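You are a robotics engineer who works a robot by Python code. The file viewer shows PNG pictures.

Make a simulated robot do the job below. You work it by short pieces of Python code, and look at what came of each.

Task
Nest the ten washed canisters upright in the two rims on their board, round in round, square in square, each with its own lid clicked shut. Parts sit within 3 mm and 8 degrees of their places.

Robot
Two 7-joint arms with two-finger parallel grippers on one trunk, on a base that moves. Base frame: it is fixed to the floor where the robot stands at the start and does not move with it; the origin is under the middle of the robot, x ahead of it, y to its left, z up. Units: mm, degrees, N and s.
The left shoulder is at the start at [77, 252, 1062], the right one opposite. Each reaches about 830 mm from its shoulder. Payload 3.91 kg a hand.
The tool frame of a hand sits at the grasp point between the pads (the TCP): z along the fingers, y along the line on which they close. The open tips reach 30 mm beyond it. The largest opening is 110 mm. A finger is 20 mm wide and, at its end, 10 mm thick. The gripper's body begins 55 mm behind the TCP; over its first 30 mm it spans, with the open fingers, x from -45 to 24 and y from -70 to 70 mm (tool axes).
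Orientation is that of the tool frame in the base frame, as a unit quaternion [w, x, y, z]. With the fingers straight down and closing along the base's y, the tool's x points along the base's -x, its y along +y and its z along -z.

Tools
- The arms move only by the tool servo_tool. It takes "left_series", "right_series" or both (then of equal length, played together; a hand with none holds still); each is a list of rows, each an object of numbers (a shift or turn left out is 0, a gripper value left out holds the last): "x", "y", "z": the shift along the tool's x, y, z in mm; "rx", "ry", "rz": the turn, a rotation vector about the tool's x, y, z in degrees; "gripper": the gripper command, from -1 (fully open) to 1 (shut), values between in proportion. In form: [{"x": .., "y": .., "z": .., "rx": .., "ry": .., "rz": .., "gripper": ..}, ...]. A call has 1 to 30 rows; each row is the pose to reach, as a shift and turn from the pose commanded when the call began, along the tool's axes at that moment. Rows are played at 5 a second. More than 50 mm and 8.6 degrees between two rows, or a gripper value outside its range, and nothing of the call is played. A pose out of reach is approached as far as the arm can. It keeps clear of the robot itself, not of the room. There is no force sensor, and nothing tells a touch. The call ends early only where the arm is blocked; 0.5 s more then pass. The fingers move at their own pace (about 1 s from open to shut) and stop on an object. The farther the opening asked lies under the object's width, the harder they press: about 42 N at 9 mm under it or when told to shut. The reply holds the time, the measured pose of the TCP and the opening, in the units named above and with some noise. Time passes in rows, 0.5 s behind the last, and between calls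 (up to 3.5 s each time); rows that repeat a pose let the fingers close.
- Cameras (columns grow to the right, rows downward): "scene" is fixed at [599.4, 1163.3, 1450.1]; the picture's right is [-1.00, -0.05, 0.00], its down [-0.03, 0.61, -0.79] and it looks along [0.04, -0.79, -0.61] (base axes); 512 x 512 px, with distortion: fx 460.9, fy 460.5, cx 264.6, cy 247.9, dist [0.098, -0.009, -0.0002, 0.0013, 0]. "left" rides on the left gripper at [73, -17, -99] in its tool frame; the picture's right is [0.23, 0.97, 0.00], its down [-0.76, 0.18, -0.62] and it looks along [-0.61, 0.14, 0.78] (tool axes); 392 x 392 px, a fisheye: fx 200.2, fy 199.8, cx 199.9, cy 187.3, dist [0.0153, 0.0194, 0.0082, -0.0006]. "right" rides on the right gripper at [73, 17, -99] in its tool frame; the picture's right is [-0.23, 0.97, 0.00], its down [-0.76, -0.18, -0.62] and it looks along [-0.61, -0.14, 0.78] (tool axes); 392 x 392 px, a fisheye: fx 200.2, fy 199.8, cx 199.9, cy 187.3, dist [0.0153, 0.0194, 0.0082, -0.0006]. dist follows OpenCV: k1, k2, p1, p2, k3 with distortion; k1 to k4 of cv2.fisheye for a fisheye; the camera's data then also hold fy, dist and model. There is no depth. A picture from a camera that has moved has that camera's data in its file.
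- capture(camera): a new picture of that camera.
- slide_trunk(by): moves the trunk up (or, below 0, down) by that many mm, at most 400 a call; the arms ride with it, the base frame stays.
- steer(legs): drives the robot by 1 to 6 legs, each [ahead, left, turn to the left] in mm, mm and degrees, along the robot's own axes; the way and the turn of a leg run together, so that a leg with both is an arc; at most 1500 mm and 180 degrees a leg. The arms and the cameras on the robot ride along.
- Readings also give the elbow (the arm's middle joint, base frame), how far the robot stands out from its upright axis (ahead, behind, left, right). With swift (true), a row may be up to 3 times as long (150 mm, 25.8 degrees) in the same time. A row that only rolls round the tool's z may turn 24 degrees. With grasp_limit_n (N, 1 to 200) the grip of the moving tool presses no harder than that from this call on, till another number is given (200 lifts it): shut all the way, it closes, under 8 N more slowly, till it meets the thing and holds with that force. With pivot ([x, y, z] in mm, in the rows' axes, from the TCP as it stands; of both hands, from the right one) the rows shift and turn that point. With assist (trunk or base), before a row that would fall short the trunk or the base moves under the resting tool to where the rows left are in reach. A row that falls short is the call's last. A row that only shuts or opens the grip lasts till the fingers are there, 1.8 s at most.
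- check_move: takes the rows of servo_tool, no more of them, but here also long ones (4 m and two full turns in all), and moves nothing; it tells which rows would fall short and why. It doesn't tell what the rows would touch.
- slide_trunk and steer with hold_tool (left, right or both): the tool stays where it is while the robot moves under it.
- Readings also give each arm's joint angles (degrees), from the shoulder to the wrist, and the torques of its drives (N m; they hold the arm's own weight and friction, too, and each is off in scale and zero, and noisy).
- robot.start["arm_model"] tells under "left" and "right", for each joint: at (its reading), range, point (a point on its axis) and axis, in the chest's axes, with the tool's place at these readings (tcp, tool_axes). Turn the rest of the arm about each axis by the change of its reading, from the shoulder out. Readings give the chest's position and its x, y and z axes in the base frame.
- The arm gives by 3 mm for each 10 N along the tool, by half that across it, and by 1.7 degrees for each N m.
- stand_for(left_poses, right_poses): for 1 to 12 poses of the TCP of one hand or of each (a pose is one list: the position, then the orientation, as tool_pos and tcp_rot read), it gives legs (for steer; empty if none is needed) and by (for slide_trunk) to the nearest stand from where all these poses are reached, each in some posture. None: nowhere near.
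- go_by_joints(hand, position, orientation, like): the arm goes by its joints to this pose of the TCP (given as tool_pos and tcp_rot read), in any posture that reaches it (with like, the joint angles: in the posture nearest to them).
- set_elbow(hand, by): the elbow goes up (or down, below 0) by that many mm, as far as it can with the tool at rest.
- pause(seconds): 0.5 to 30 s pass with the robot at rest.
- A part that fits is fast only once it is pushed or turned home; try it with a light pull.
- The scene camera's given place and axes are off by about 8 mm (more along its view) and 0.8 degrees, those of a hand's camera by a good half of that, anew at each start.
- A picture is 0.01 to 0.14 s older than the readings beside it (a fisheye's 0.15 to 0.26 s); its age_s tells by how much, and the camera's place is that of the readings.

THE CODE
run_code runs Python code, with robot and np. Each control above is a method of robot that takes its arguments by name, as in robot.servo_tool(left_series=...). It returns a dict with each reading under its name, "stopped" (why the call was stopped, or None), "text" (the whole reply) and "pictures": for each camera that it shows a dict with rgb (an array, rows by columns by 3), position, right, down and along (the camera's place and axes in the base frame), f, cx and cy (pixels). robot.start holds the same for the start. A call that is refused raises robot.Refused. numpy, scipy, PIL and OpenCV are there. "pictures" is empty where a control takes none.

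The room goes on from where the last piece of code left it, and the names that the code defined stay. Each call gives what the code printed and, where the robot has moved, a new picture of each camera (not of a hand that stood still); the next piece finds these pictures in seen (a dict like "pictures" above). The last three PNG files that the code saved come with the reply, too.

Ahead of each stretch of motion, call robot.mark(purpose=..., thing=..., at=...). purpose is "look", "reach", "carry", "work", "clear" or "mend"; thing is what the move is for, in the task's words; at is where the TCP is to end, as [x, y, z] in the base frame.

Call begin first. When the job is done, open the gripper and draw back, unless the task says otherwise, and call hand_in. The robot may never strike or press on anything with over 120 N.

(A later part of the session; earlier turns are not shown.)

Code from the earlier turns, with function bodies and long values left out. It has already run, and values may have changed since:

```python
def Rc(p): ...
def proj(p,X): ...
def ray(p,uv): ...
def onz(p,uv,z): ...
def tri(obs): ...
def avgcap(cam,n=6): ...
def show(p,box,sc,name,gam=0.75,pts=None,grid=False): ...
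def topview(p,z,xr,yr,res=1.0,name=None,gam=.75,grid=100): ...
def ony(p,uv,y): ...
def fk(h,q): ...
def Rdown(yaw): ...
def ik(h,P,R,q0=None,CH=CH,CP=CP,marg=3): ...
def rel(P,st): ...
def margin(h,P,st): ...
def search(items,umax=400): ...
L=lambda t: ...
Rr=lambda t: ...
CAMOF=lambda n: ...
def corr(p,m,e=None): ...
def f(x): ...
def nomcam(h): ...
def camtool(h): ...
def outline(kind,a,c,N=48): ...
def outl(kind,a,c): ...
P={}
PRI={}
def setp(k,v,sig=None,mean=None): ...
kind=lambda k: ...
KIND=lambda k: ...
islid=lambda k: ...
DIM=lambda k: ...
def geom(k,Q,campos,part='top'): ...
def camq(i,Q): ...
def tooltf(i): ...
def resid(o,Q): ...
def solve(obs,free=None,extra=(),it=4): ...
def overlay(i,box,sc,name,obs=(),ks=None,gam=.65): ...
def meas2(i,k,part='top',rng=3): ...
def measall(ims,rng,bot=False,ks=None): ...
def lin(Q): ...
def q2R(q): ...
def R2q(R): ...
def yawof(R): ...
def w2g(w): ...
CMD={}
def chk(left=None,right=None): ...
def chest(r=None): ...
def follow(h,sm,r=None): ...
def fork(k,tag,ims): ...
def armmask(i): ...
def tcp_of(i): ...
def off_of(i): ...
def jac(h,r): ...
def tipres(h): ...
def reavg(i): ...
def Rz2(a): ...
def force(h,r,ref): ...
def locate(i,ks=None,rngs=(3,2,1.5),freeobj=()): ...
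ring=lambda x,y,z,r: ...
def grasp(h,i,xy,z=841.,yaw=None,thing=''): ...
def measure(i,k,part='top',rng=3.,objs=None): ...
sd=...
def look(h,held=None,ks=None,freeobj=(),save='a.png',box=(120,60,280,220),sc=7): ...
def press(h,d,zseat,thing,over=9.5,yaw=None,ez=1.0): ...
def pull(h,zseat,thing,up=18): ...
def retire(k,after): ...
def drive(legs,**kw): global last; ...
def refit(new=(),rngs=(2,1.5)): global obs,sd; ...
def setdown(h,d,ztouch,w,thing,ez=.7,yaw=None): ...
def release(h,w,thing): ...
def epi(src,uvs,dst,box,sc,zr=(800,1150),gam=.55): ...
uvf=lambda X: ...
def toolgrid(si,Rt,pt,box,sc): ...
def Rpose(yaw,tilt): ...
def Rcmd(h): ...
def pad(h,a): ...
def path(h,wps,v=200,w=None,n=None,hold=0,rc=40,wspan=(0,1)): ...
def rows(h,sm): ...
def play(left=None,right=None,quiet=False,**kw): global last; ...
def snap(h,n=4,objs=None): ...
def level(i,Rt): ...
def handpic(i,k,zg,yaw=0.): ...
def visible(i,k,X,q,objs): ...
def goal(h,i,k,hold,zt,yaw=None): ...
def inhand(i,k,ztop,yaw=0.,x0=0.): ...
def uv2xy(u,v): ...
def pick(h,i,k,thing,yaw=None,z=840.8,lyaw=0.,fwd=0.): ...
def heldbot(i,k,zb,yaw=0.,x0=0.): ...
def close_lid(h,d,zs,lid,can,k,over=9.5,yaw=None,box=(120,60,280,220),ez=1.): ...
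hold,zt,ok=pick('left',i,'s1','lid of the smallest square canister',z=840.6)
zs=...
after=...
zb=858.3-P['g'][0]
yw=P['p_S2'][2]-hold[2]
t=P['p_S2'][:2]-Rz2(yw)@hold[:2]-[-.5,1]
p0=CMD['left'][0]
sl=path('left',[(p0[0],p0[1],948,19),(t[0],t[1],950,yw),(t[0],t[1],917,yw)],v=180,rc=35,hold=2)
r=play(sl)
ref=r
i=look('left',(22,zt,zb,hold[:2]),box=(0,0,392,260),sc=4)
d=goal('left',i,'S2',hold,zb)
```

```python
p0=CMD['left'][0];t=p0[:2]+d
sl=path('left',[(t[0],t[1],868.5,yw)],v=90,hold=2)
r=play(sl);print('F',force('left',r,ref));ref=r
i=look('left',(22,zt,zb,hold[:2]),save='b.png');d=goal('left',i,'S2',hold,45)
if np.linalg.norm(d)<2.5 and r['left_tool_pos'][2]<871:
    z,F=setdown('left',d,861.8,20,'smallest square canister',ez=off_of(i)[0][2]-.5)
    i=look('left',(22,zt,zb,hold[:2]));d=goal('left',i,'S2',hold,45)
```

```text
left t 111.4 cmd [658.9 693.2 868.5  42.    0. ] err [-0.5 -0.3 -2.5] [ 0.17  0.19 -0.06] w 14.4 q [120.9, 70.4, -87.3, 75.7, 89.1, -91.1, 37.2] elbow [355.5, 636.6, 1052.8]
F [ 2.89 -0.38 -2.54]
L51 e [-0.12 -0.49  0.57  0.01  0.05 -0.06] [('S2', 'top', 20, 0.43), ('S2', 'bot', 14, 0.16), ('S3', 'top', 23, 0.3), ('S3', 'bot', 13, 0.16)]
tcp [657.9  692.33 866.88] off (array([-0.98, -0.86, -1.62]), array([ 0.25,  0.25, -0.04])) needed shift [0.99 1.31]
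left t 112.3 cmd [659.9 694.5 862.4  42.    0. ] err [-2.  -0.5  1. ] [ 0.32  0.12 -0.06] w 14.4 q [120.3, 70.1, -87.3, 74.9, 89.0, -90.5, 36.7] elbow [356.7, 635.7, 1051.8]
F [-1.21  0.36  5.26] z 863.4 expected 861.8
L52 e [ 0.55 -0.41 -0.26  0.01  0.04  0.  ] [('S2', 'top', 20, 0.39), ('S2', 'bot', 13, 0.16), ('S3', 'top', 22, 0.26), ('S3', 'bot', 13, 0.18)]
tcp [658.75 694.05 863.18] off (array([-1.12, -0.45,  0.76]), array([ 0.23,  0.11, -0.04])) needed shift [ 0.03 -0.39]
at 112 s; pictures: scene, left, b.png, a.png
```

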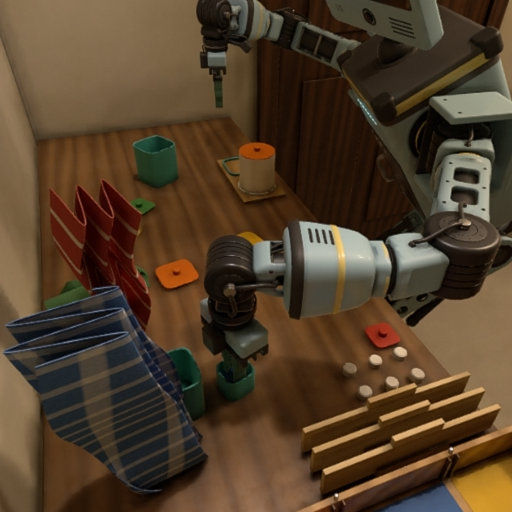

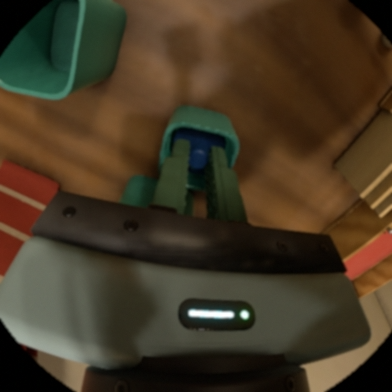

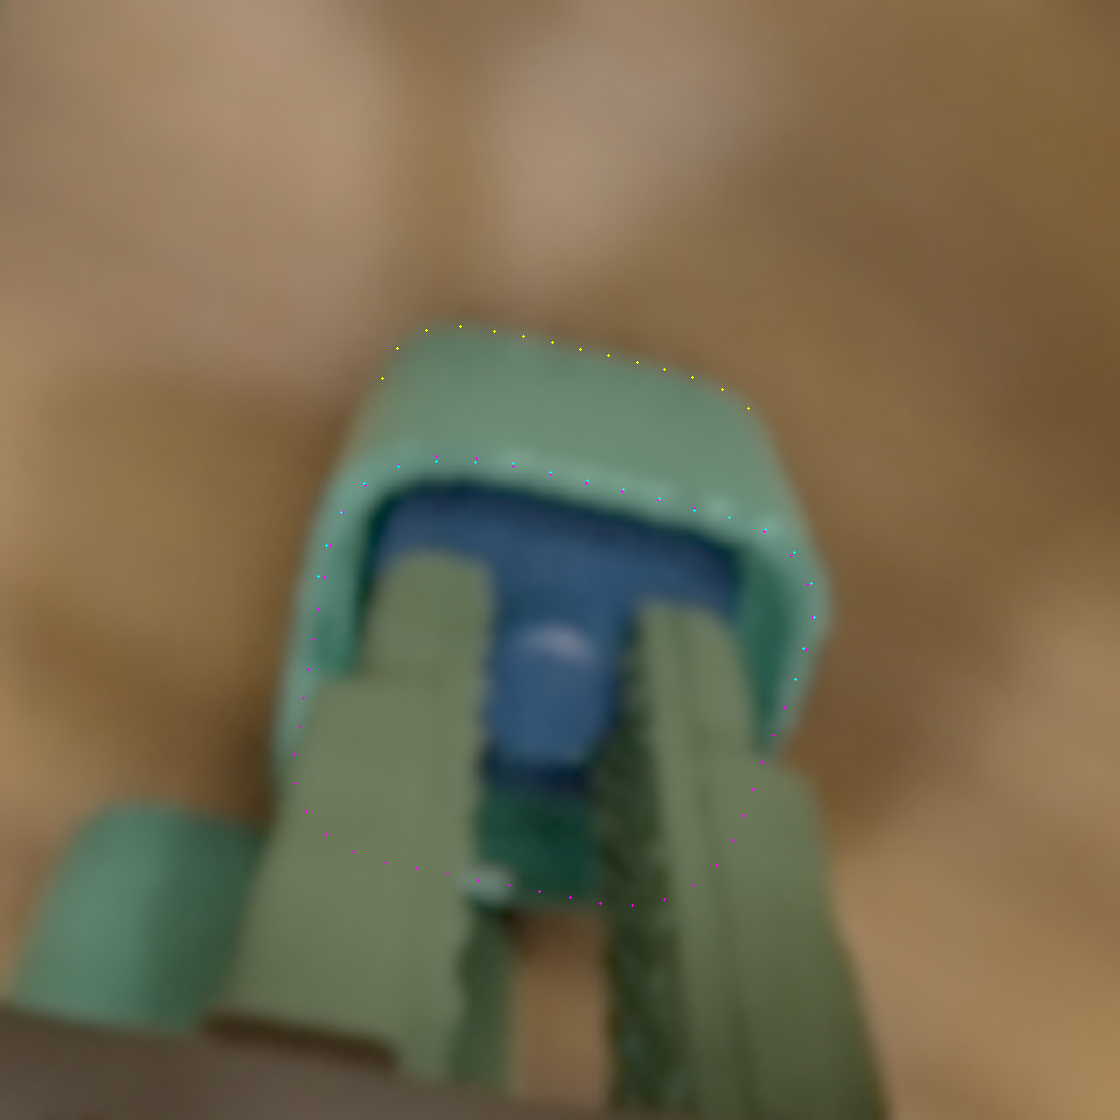

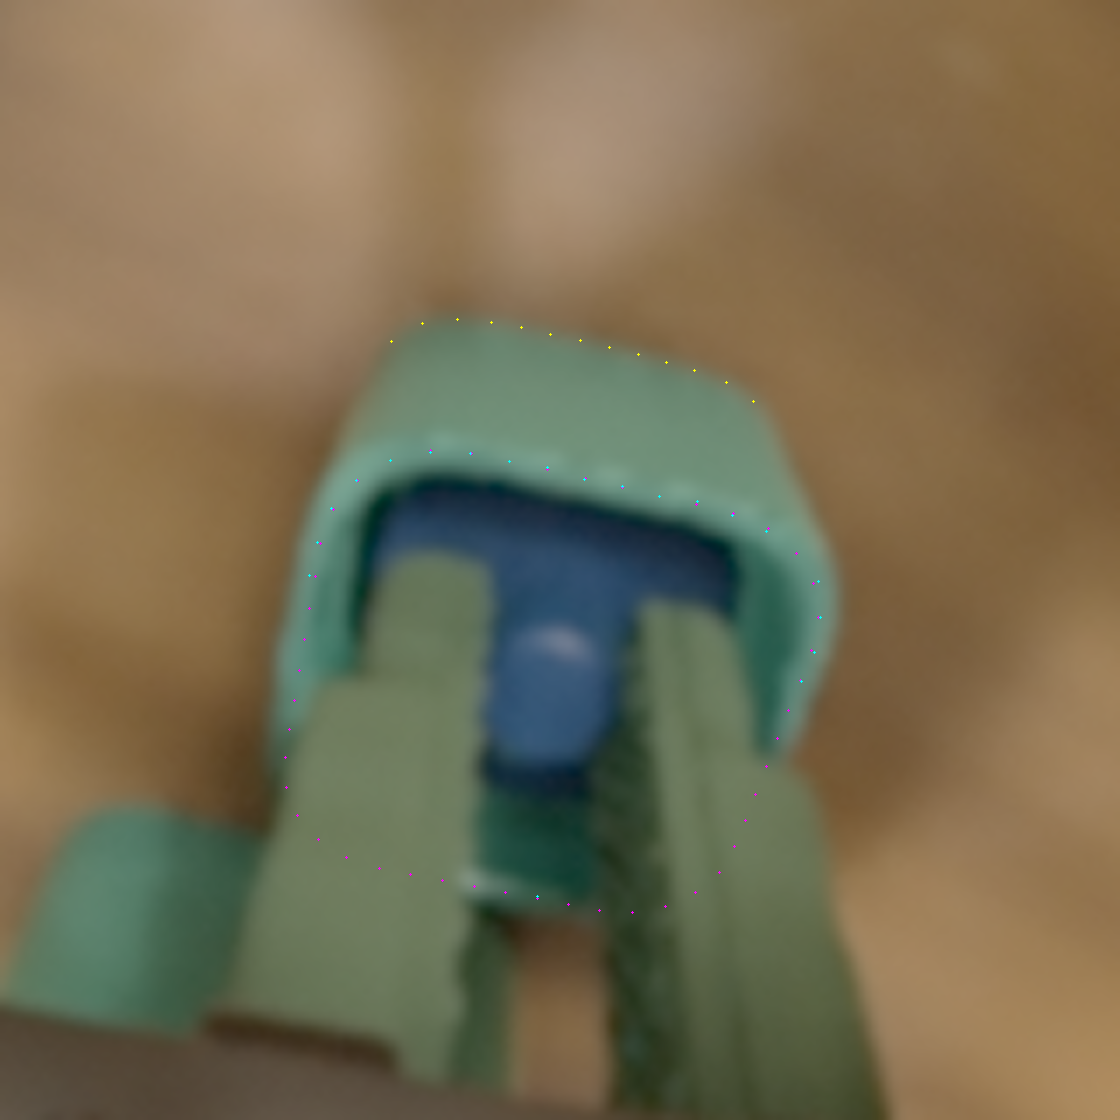

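```python
release('left',20,'smallest square canister')
p0=CMD['left'][0];x,y,yw=P['p_s2'][:3]
robot.mark(purpose='reach',thing='lid of the second square canister',at=[float(x),float(y),841])
sl=path('left',[(p0[0],p0[1],915,CMD['left'][1]),(x,y,910,yw),(x,y,876,yw)],v=200,hold=2,rc=30,w=27,wspan=(.35,.7))
chk(sl)
r=play(sl);ref=r
i=look('left',freeobj=['s2'],box=(0,0,392,260),sc=4);print(P['p_s2'],off_of(i))
```

```text
left t 112.9 cmd [659.9 694.5 862.4  42.    0. ] err [-2.2  0.  -1.2] [ 0.17  0.19 -0.06] w 20.3 q [120.2, 70.1, -87.4, 75.1, 89.0, -90.3, 36.8] elbow [356.7, 635.7, 1051.8]
14 every row is in reach
left t 115.8 cmd [402.7 569.3 876.   25.6   0. ] err [-1.7  2.6 -0.7] [ 0.22  0.05 -0.15] w 26.4 q [125.9, 116.7, -91.1, 137.4, 90.3, -92.7, 36.1] elbow [95.7, 596.9, 1053.1]
L53 e [ 0.    0.01 -0.02 -0.01 -0.   -0.  ] [('s2', 'top', 33, 0.3)]
[402.48 569.48  25.59   0.  ] (array([-1.64,  2.69, -0.62]), array([ 0.22,  0.16, -0.09]))
at 116 s; pictures: scene, left, a.png
```

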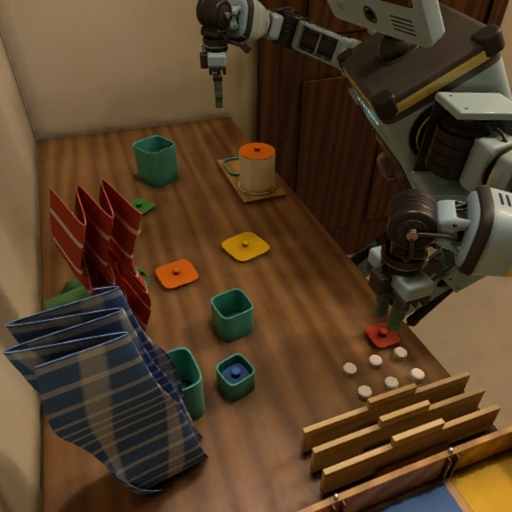

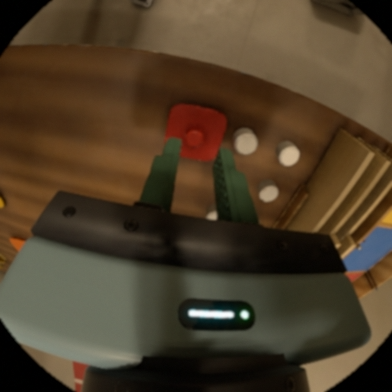

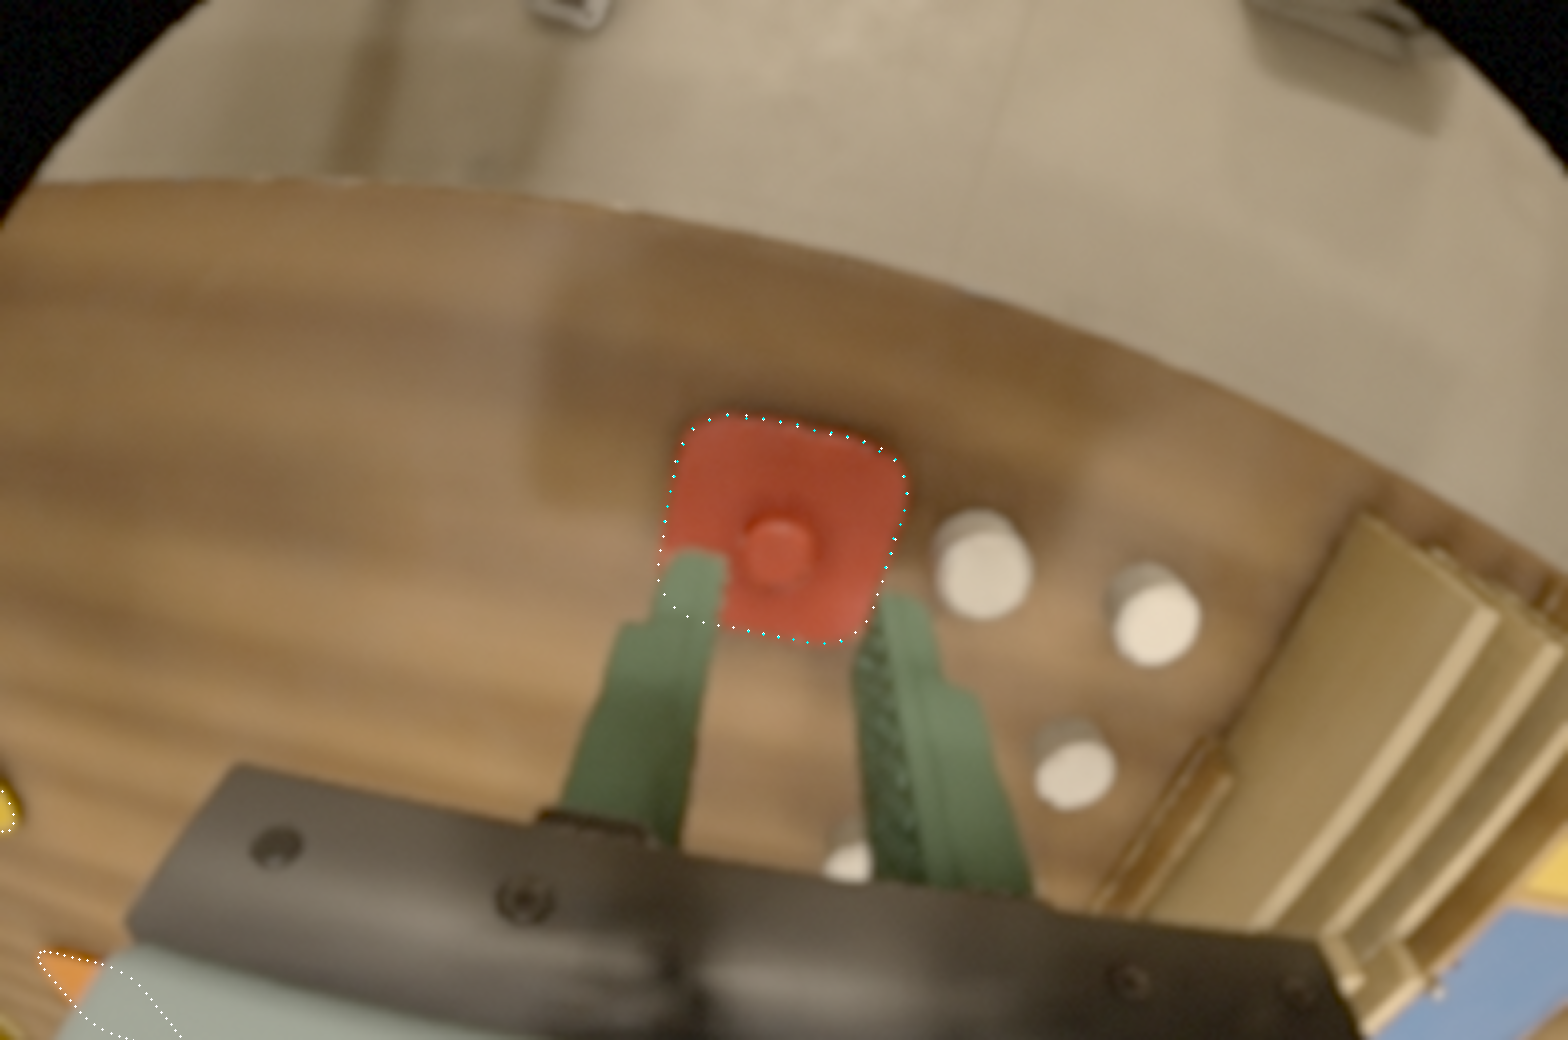

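```python
hold,zt,ok=pick('left',i,'s2','lid of the second square canister',z=840.6)
if ok:
    p0=CMD['left'][0];yw=P['p_S2'][2]-hold[2];t=P['p_S2'][:2]-Rz2(yw)@hold[:2]-[-.5,.2]
    zs=P['g'][0]+43+2.4+zt
    robot.mark(purpose='carry',thing='lid of the second square canister',at=[float(t[0]),float(t[1]),float(zs)])
    sl=path('left',[(p0[0],p0[1],915,CMD['left'][1]),(t[0],t[1],922,yw),(t[0],t[1],zs+13.5,yw)],v=200,hold=2,rc=30)
    r=play(sl);ref=r
    i=look('left',(29,zt,zt+8,hold[:2]),box=(0,0,392,260),sc=4);d=goal('left',i,'S2',hold,zt+5)
```

```text
left t 117.3 cmd [404.1 566.8 841.2  25.6   0. ] err [-1.2  1.3 -1.7] [ 0.2   0.16 -0.15] w 14.4 q [125.0, 116.1, -99.0, 137.4, 84.3, -86.7, 37.0] elbow [96.6, 601.3, 1050.2]
F [-1.38  1.05  1.11]
lid top below TCP 32.56443235958386
in hand L54 [ 0.38 -0.04  0.93] [0.19 0.18 0.82] size [26.01 12.68] 24 0.26
left t 120.2 cmd [659.  693.4 890.8  40.5   0. ] err [-0.5  0.8 -2.9] [ 0.04 -0.11  0.08] w 14.4 q [120.9, 70.0, -85.9, 74.9, 88.8, -92.6, 35.3] elbow [351.5, 638.0, 1062.9]
L55 e [ 0.11 -0.3   0.51  0.01  0.04 -0.  ] [('S2', 'bot', 13, 0.16), ('S3', 'top', 27, 0.23), ('S3', 'bot', 13, 0.18)]
tcp [658.7  693.71 888.74] off (array([-0.3 ,  0.35, -2.09]), array([ 0.1 , -0.11,  0.11])) needed shift [-0.27 -0.21]
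at 120 s; pictures: scene, left, b.png, a.png
```

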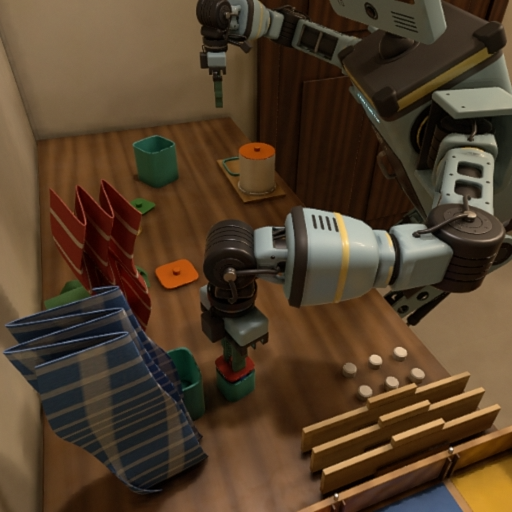

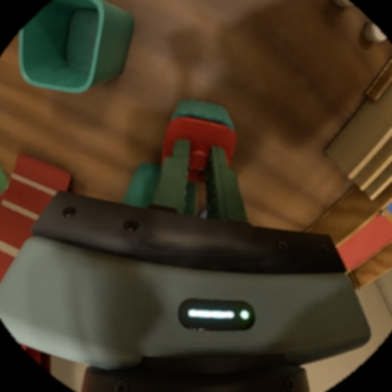

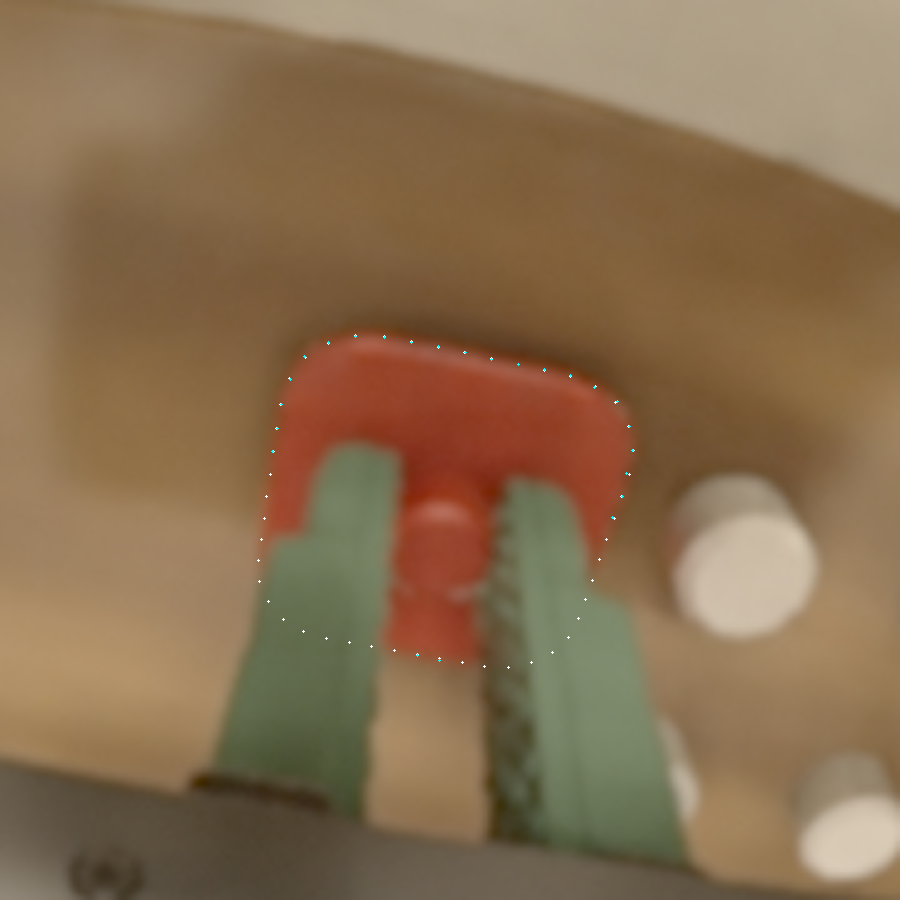

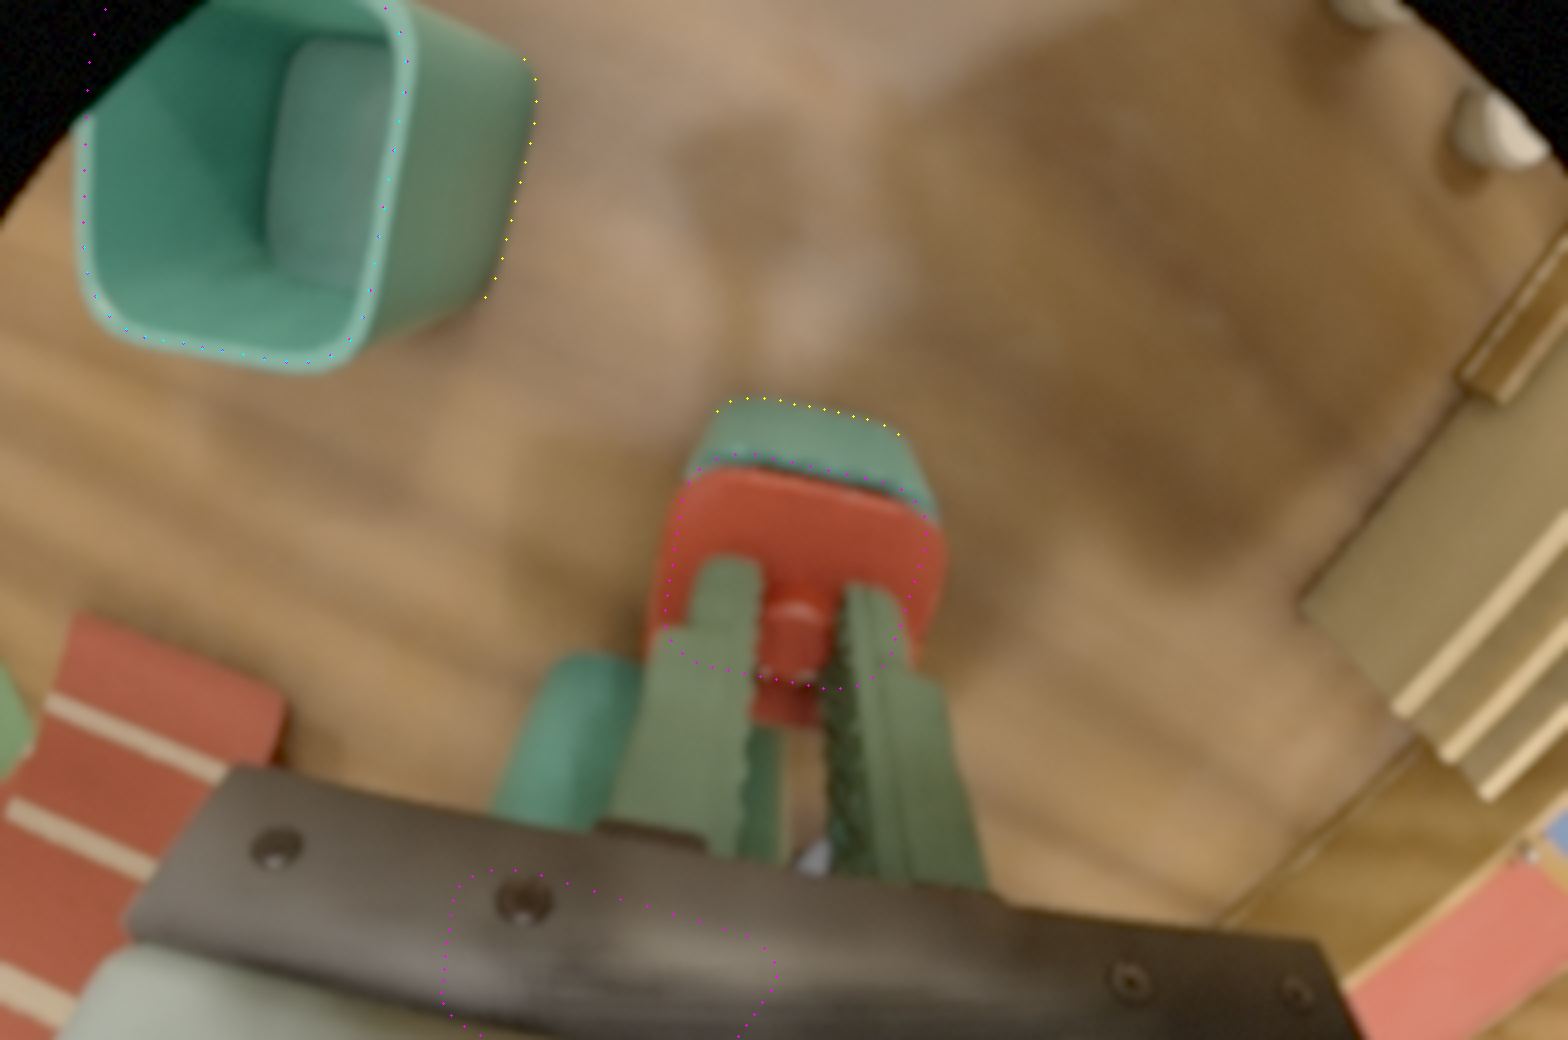

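```python
after=close_lid('left',d*.5,zs,'lid of the second square canister','second square canister','S2',box=(120,70,280,230),ez=-3.,over=8.5,yaw=40.7)
```

```text
left t 121.7 cmd [658.9 693.3 868.8  40.7   0. ] err [0.  0.8 8.4] [ 0.12 -0.32 -0.2 ] w 14.4 q [119.2, 70.1, -85.8, 75.0, 88.6, -90.8, 35.4] elbow [356.9, 634.9, 1061.4]
F [-0.48 -0.47 20.83] z 877.2 expected 877.3306059410172
left t 123.4 cmd [658.9 693.3 895.3  40.7   0. ] err [-0.7  0.9 -1.7] [-0.03 -0.25 -0.1 ] w 14.4 q [126.9, 70.4, -91.6, 75.4, 90.8, -92.7, 35.5] elbow [354.7, 637.3, 1067.6]
F [-5.55 -0.69  2.77]
at 123 s; pictures: scene, left, a.png, b.png
```

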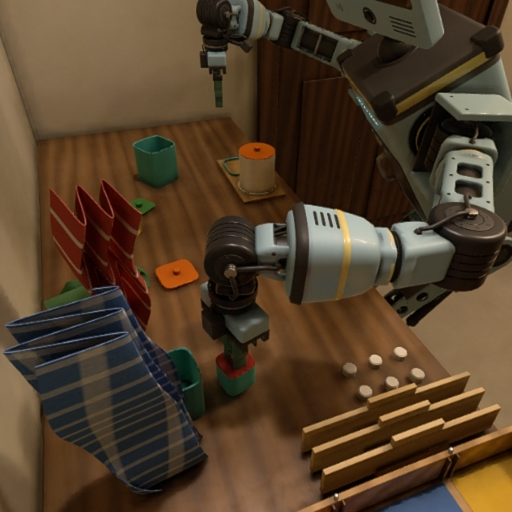

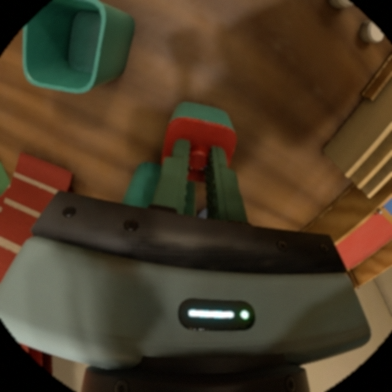

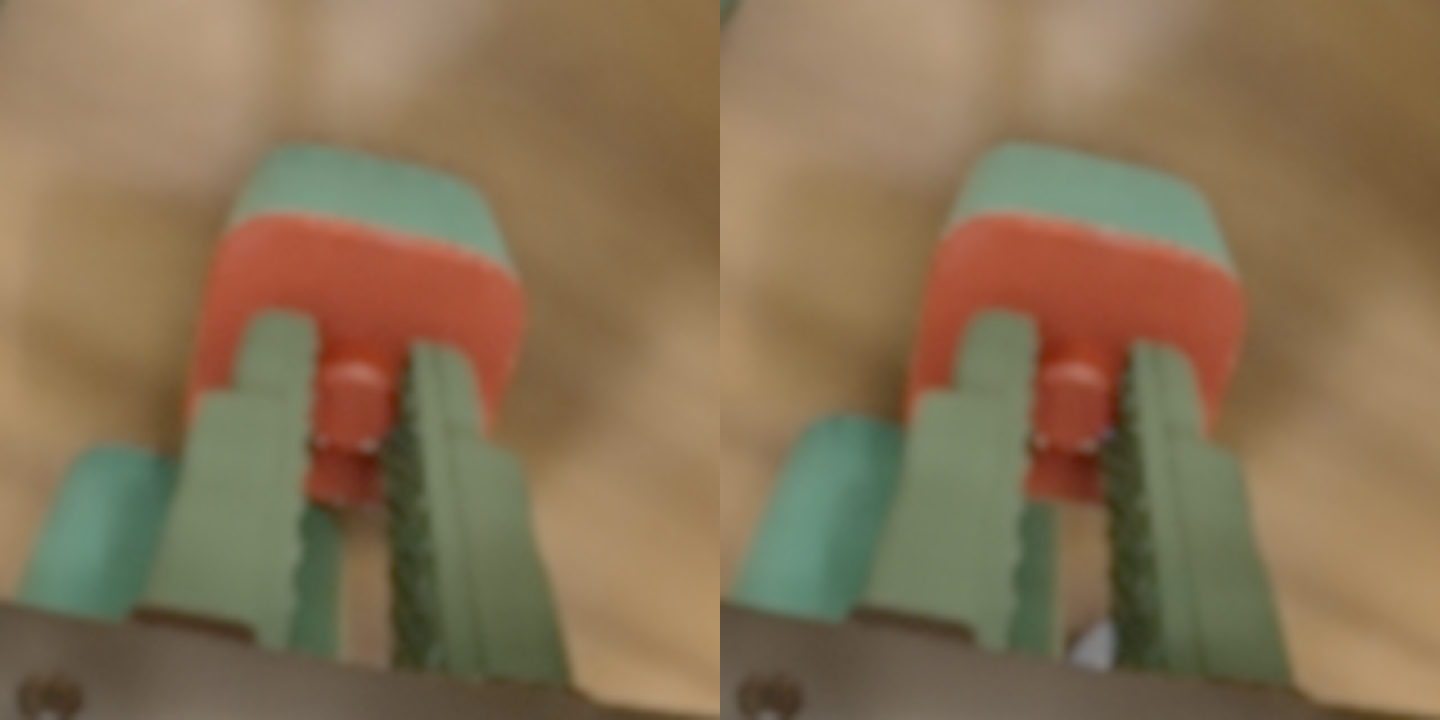

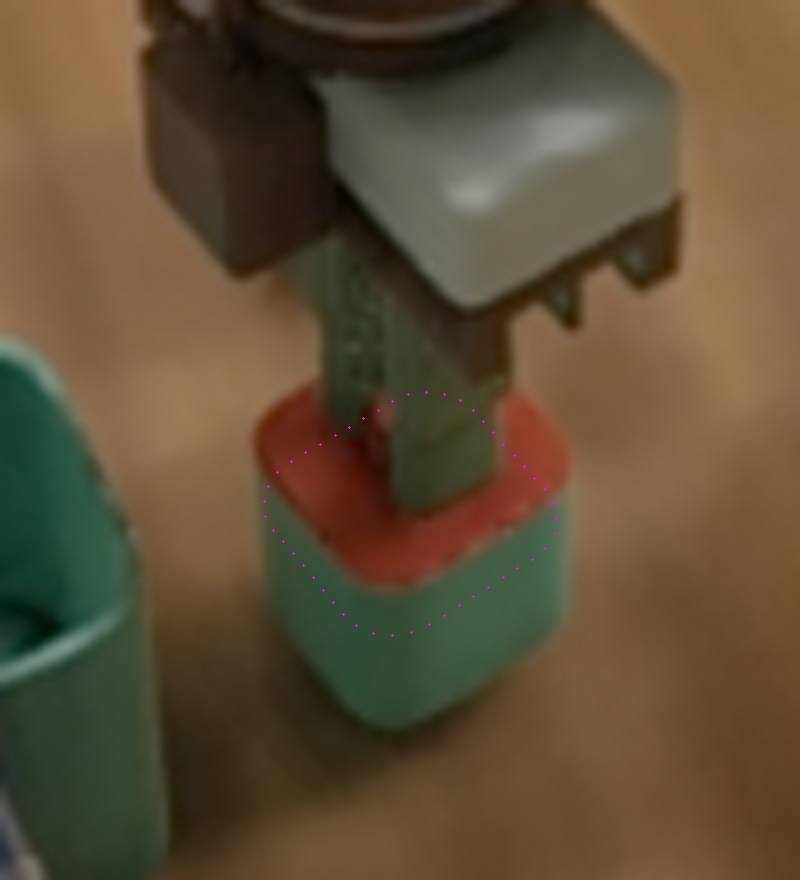

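```python
retire('S2',after);zb=877.3-P['g'][0]
hb=heldbot(after[1],'S2',zb,0,0);h2,_=inhand(after[1],'s2',zt,0,0)
hold[2]=.5*(hold[2]+h2[2])
yw=P['p_S3'][2]-hold[2];t=P['p_S3'][:2]-Rz2(yw)@hold[:2]-[-.5,.8]
robot.mark(purpose='carry',thing='second square canister',at=[float(t[0]),float(t[1]),881])
p0=CMD['left'][0]
sl=path('left',[(p0[0],p0[1],968,40),(t[0],t[1],972,yw),(t[0],t[1],955,yw)],v=160,rc=35,hold=2)
r=play(sl);ref=r
i=look('left',(29,zt,zb,hold[:2]),box=(0,0,392,260),sc=4,save='b.png');d=goal('left',i,'S3',hold,zb)
if np.linalg.norm(d)<2.5:
    p0=CMD['left'][0];t=p0[:2]+d
    sl=path('left',[(t[0],t[1],888.5,yw)],v=90,hold=2)
    r=play(sl);print('F',force('left',r,ref));ref=r
    i=look('left',(29,zt,zb,hold[:2]));d=goal('left',i,'S3',hold,55)
```

```text
held bottom [ 0.04 -0.12  0.08] [0.34 0.91 2.46] 13
in hand L57 [0.38 0.01 0.2 ] [0.2  0.18 0.84] size [25.97 12.88] 23 0.22
left t 125.7 cmd [679.4 565.6 955.   34.4   0. ] err [-2.   0.8 -1.6] [-0.25  0.04  0.07] w 14.4 q [131.0, 65.2, -86.7, 92.1, 94.2, -100.8, 51.6] elbow [379.7, 626.5, 1085.6]
L58 e [ 0.2   0.29 -0.04 -0.02  0.02 -0.03] [('S3', 'top', 18, 0.49), ('S3', 'bot', 13, 0.08), ('s5', 'top', 10, 0.17), ('s4', 'top', 48, 0.19)]
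tcp [677.83 566.17 953.6 ] off (array([-1.61,  0.53, -1.4 ]), array([-0.18,  0.08,  0.03])) needed shift [1.22 0.52]
left t 127.6 cmd [680.7 566.2 888.5  34.4   0. ] err [-2.3  0.2 -1.5] [-0.25  0.04  0.07] w 14.4 q [124.2, 66.3, -89.6, 93.7, 91.1, -91.9, 51.7] elbow [378.7, 629.0, 1065.4]
F [ 2.83 -0.63  0.53]
L59 e [ 0.45 -0.19  0.19 -0.03  0.07 -0.05] [('S3', 'top', 23, 0.46), ('S3', 'bot', 13, 0.11), ('s4', 'top', 48, 0.21)]
tcp [678.6  566.62 886.81] off (array([-2.05,  0.47, -1.69]), array([-0.19,  0.04,  0.03])) needed shift [ 0.37 -0.  ]
at 128 s; pictures: scene, left, b.png, a.png
```

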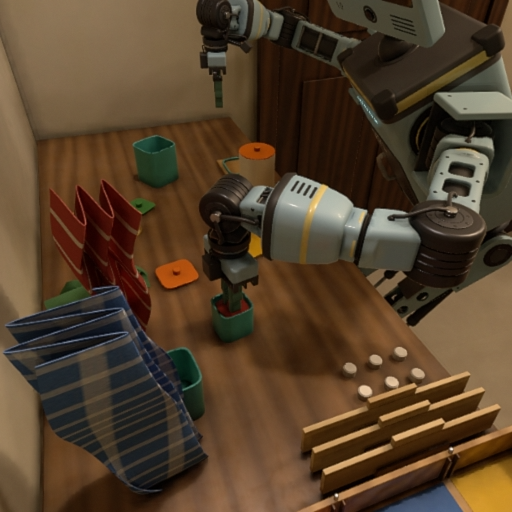

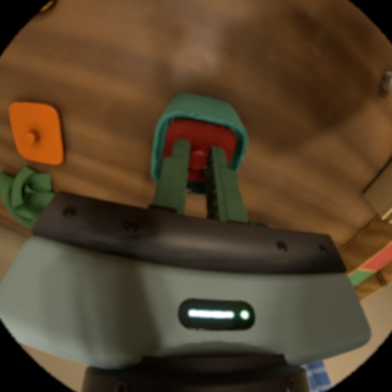

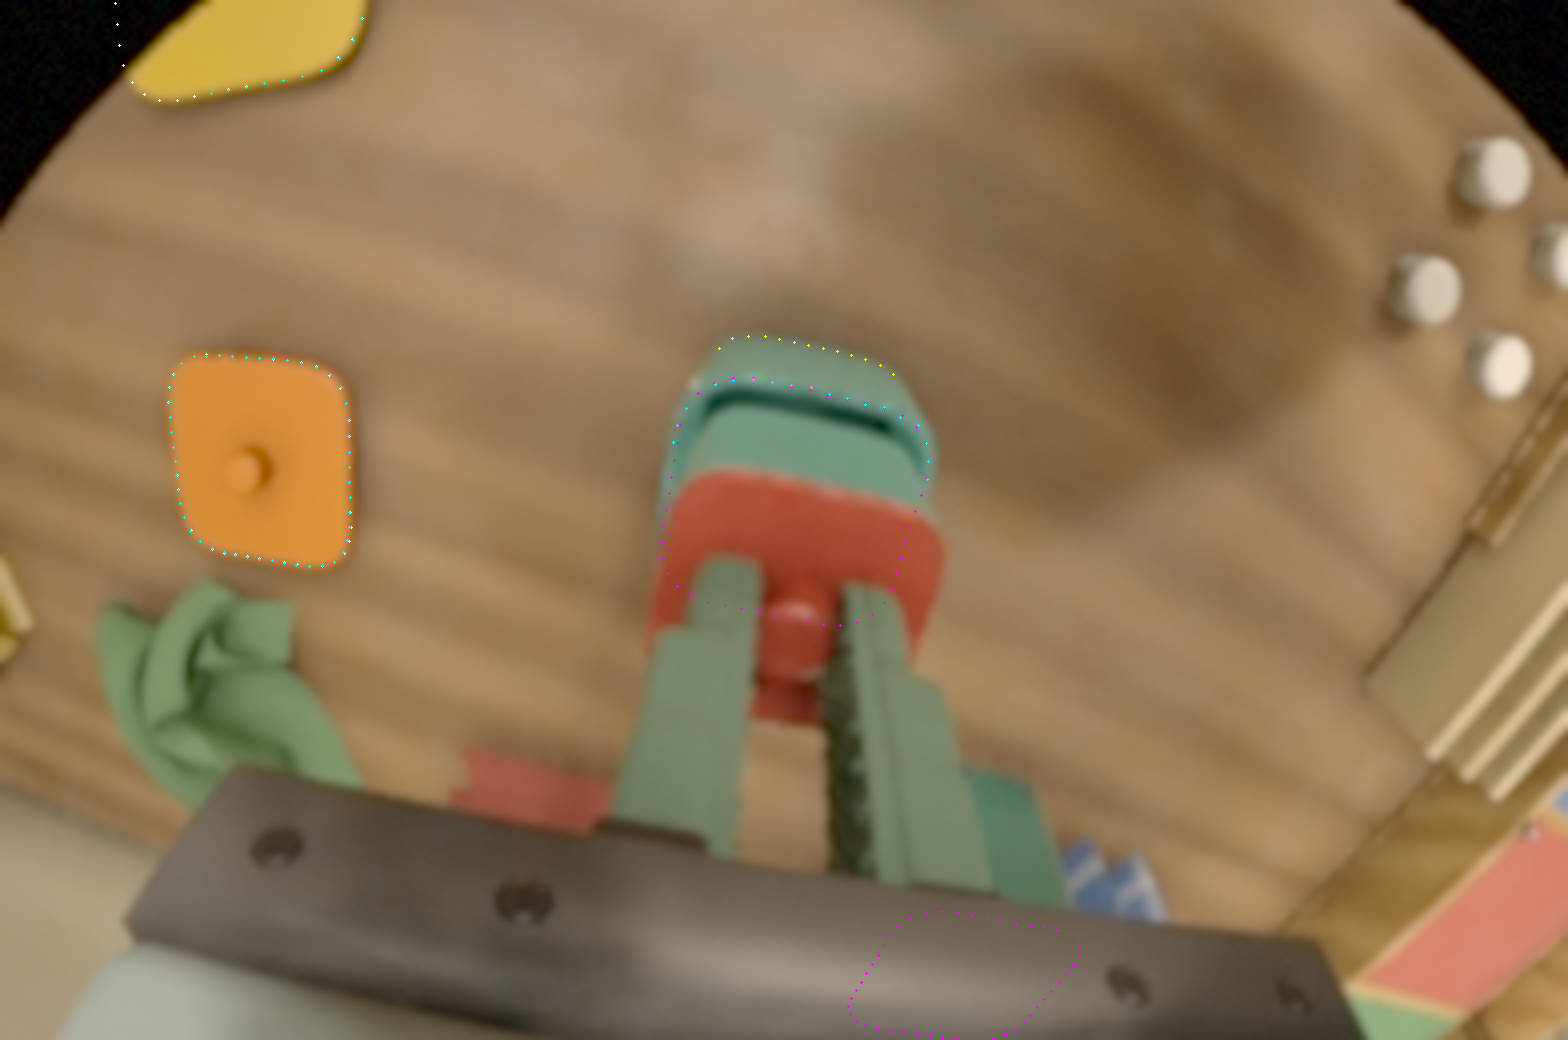

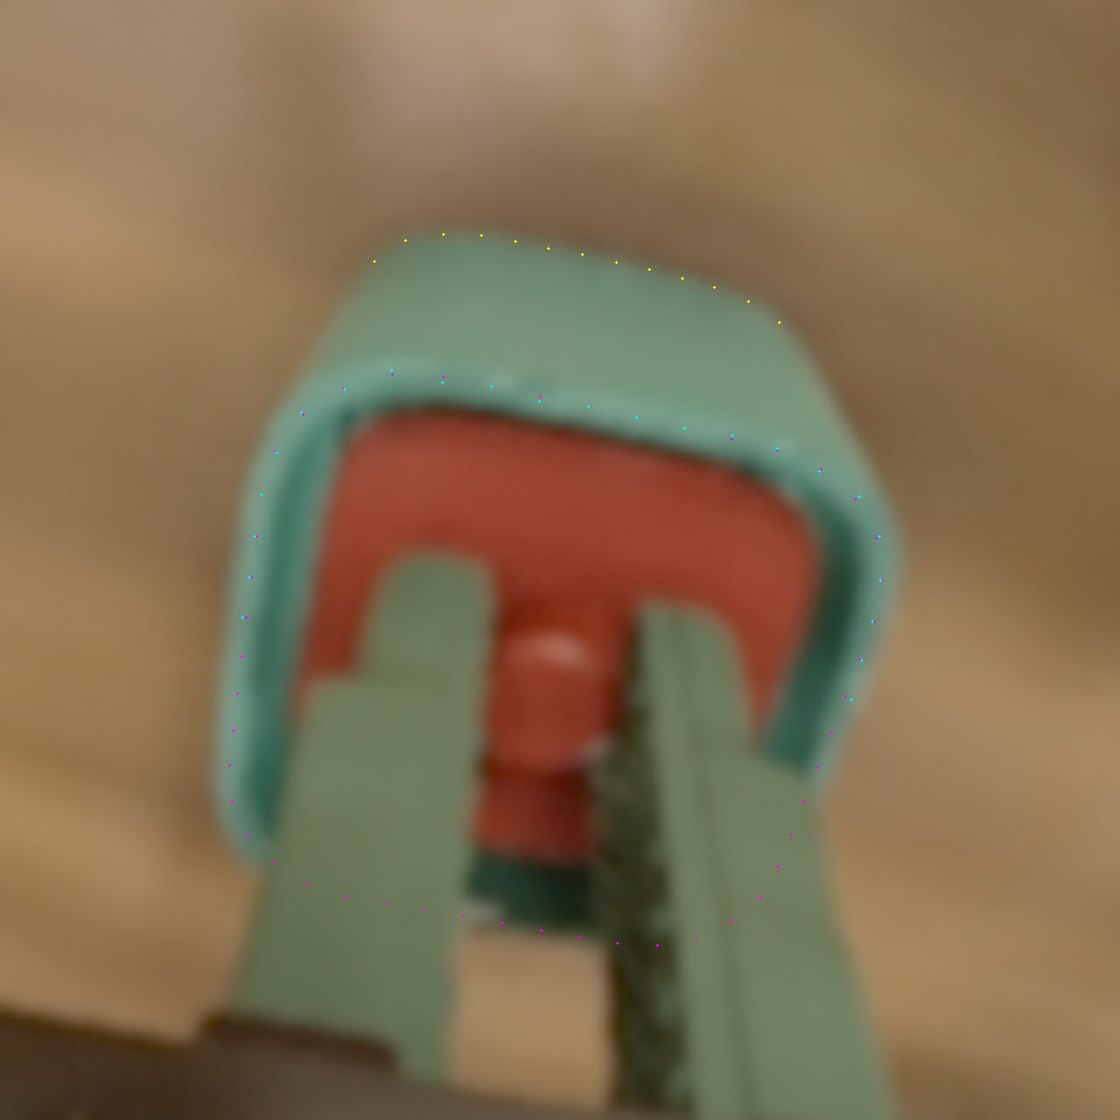

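```python
robot.mark(purpose='carry',thing='second square canister',at=[681,566,881])
z,F=setdown('left',d,881,24,'second square canister',ez=-2.2)
i=look('left',(29,zt,zb,hold[:2]));d=goal('left',i,'S3',hold,55)
```

```text
left t 128.5 cmd [681.  566.2 881.7  34.4   0. ] err [-1.3  1.1 -0.1] [-0.22 -0.07  0.07] w 14.4 q [123.5, 66.2, -89.7, 93.6, 90.7, -91.2, 51.6] elbow [376.4, 629.8, 1062.9]
F [0.06 0.02 1.49] z 881.6 expected 881
L60 e [ 0.13 -0.58 -0.32 -0.03  0.06 -0.03] [('S3', 'top', 21, 0.44), ('S3', 'bot', 13, 0.16), ('s4', 'top', 48, 0.2)]
tcp [679.43 566.52 881.57] off (array([-1.6 ,  0.37, -0.13]), array([-0.15, -0.08,  0.04])) needed shift [-0.57  0.06]
at 129 s; pictures: scene, left, a.png
```

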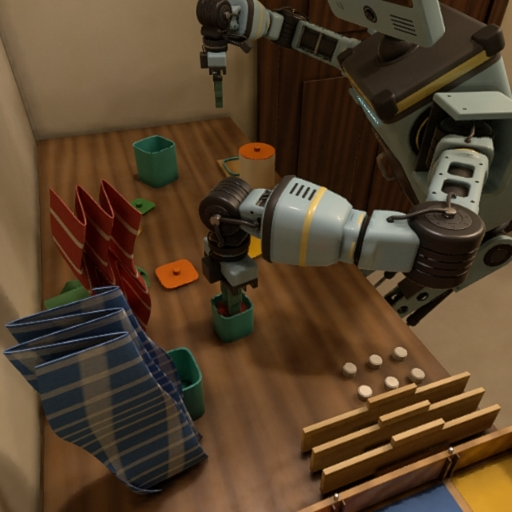

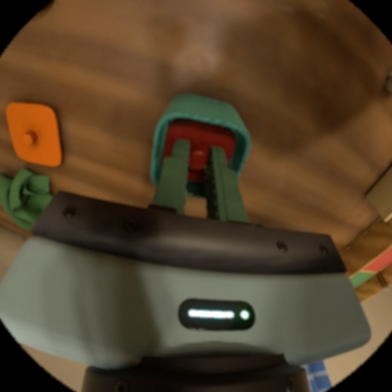

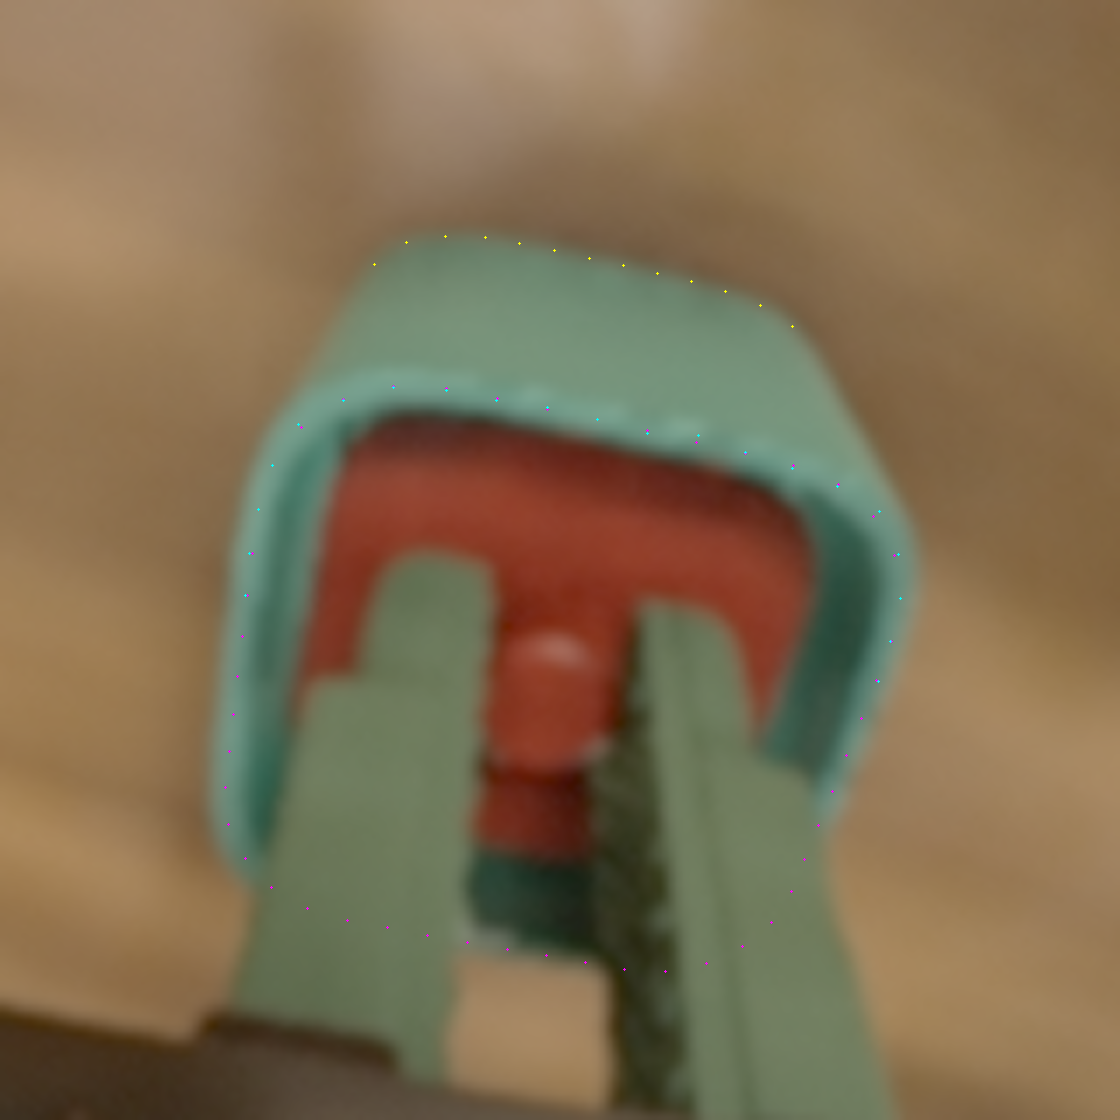

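```python
yS=P['p_S4'][2];print(P['p_S4'])
gxy=P['p_S4'][:2]+Rz2(31)@[-17,-37.4];print(gxy)
pre=np.r_[gxy-Rz2(31)@[45,0],940]
sl=path('left',[(681,566.2,930,34.4,0),(*pre,31,30)],v=200,w=30,wspan=(.4,1),hold=2)
chk(left=sl)
release('left',24,'second square canister')
sl=path('left',[(681,566.2,930,34.4,0),(*pre,31,30)],v=200,w=30,wspan=(.4,1),hold=2)
robot.mark(purpose='reach',thing='fourth square canister',at=[float(a) for a in pre])
play(left=sl)
i=look('left',freeobj=['S4'],box=(60,20,340,260),sc=4);print(P['p_S4'],off_of(i))
```

```text
[748.34 736.5   31.05   0.  ]
[753.03 695.69]
10 every row is in reach
left t 129.1 cmd [681.  566.2 881.7  34.4   0. ] err [-1.3  1.  -0.4] [-0.22 -0.07  0.07] w 24.2 q [123.5, 66.3, -89.7, 93.6, 90.6, -91.2, 51.7] elbow [379.6, 630.6, 1062.2]
left t 131.2 cmd [714.5 672.5 940.   31.   30. ] err [-0.5  1.4 -1. ] [0.05 0.18 0.01] w 29.3 q [126.1, 75.2, -87.1, 94.2, 71.9, -73.6, 41.6] elbow [324.7, 643.9, 1069.9]
L61 e [-0.88 -0.95 -0.11 -0.02  0.01 -0.  ] [('S4', 'top', 34, 0.23), ('S4', 'bot', 14, 0.08), ('S3', 'top', 16, 0.31)]
[748.34 736.64  30.81  -0.  ] (array([-1.62,  0.5 , -1.17]), array([0.08, 0.16, 0.01]))
at 131 s; pictures: scene, left, a.png
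```

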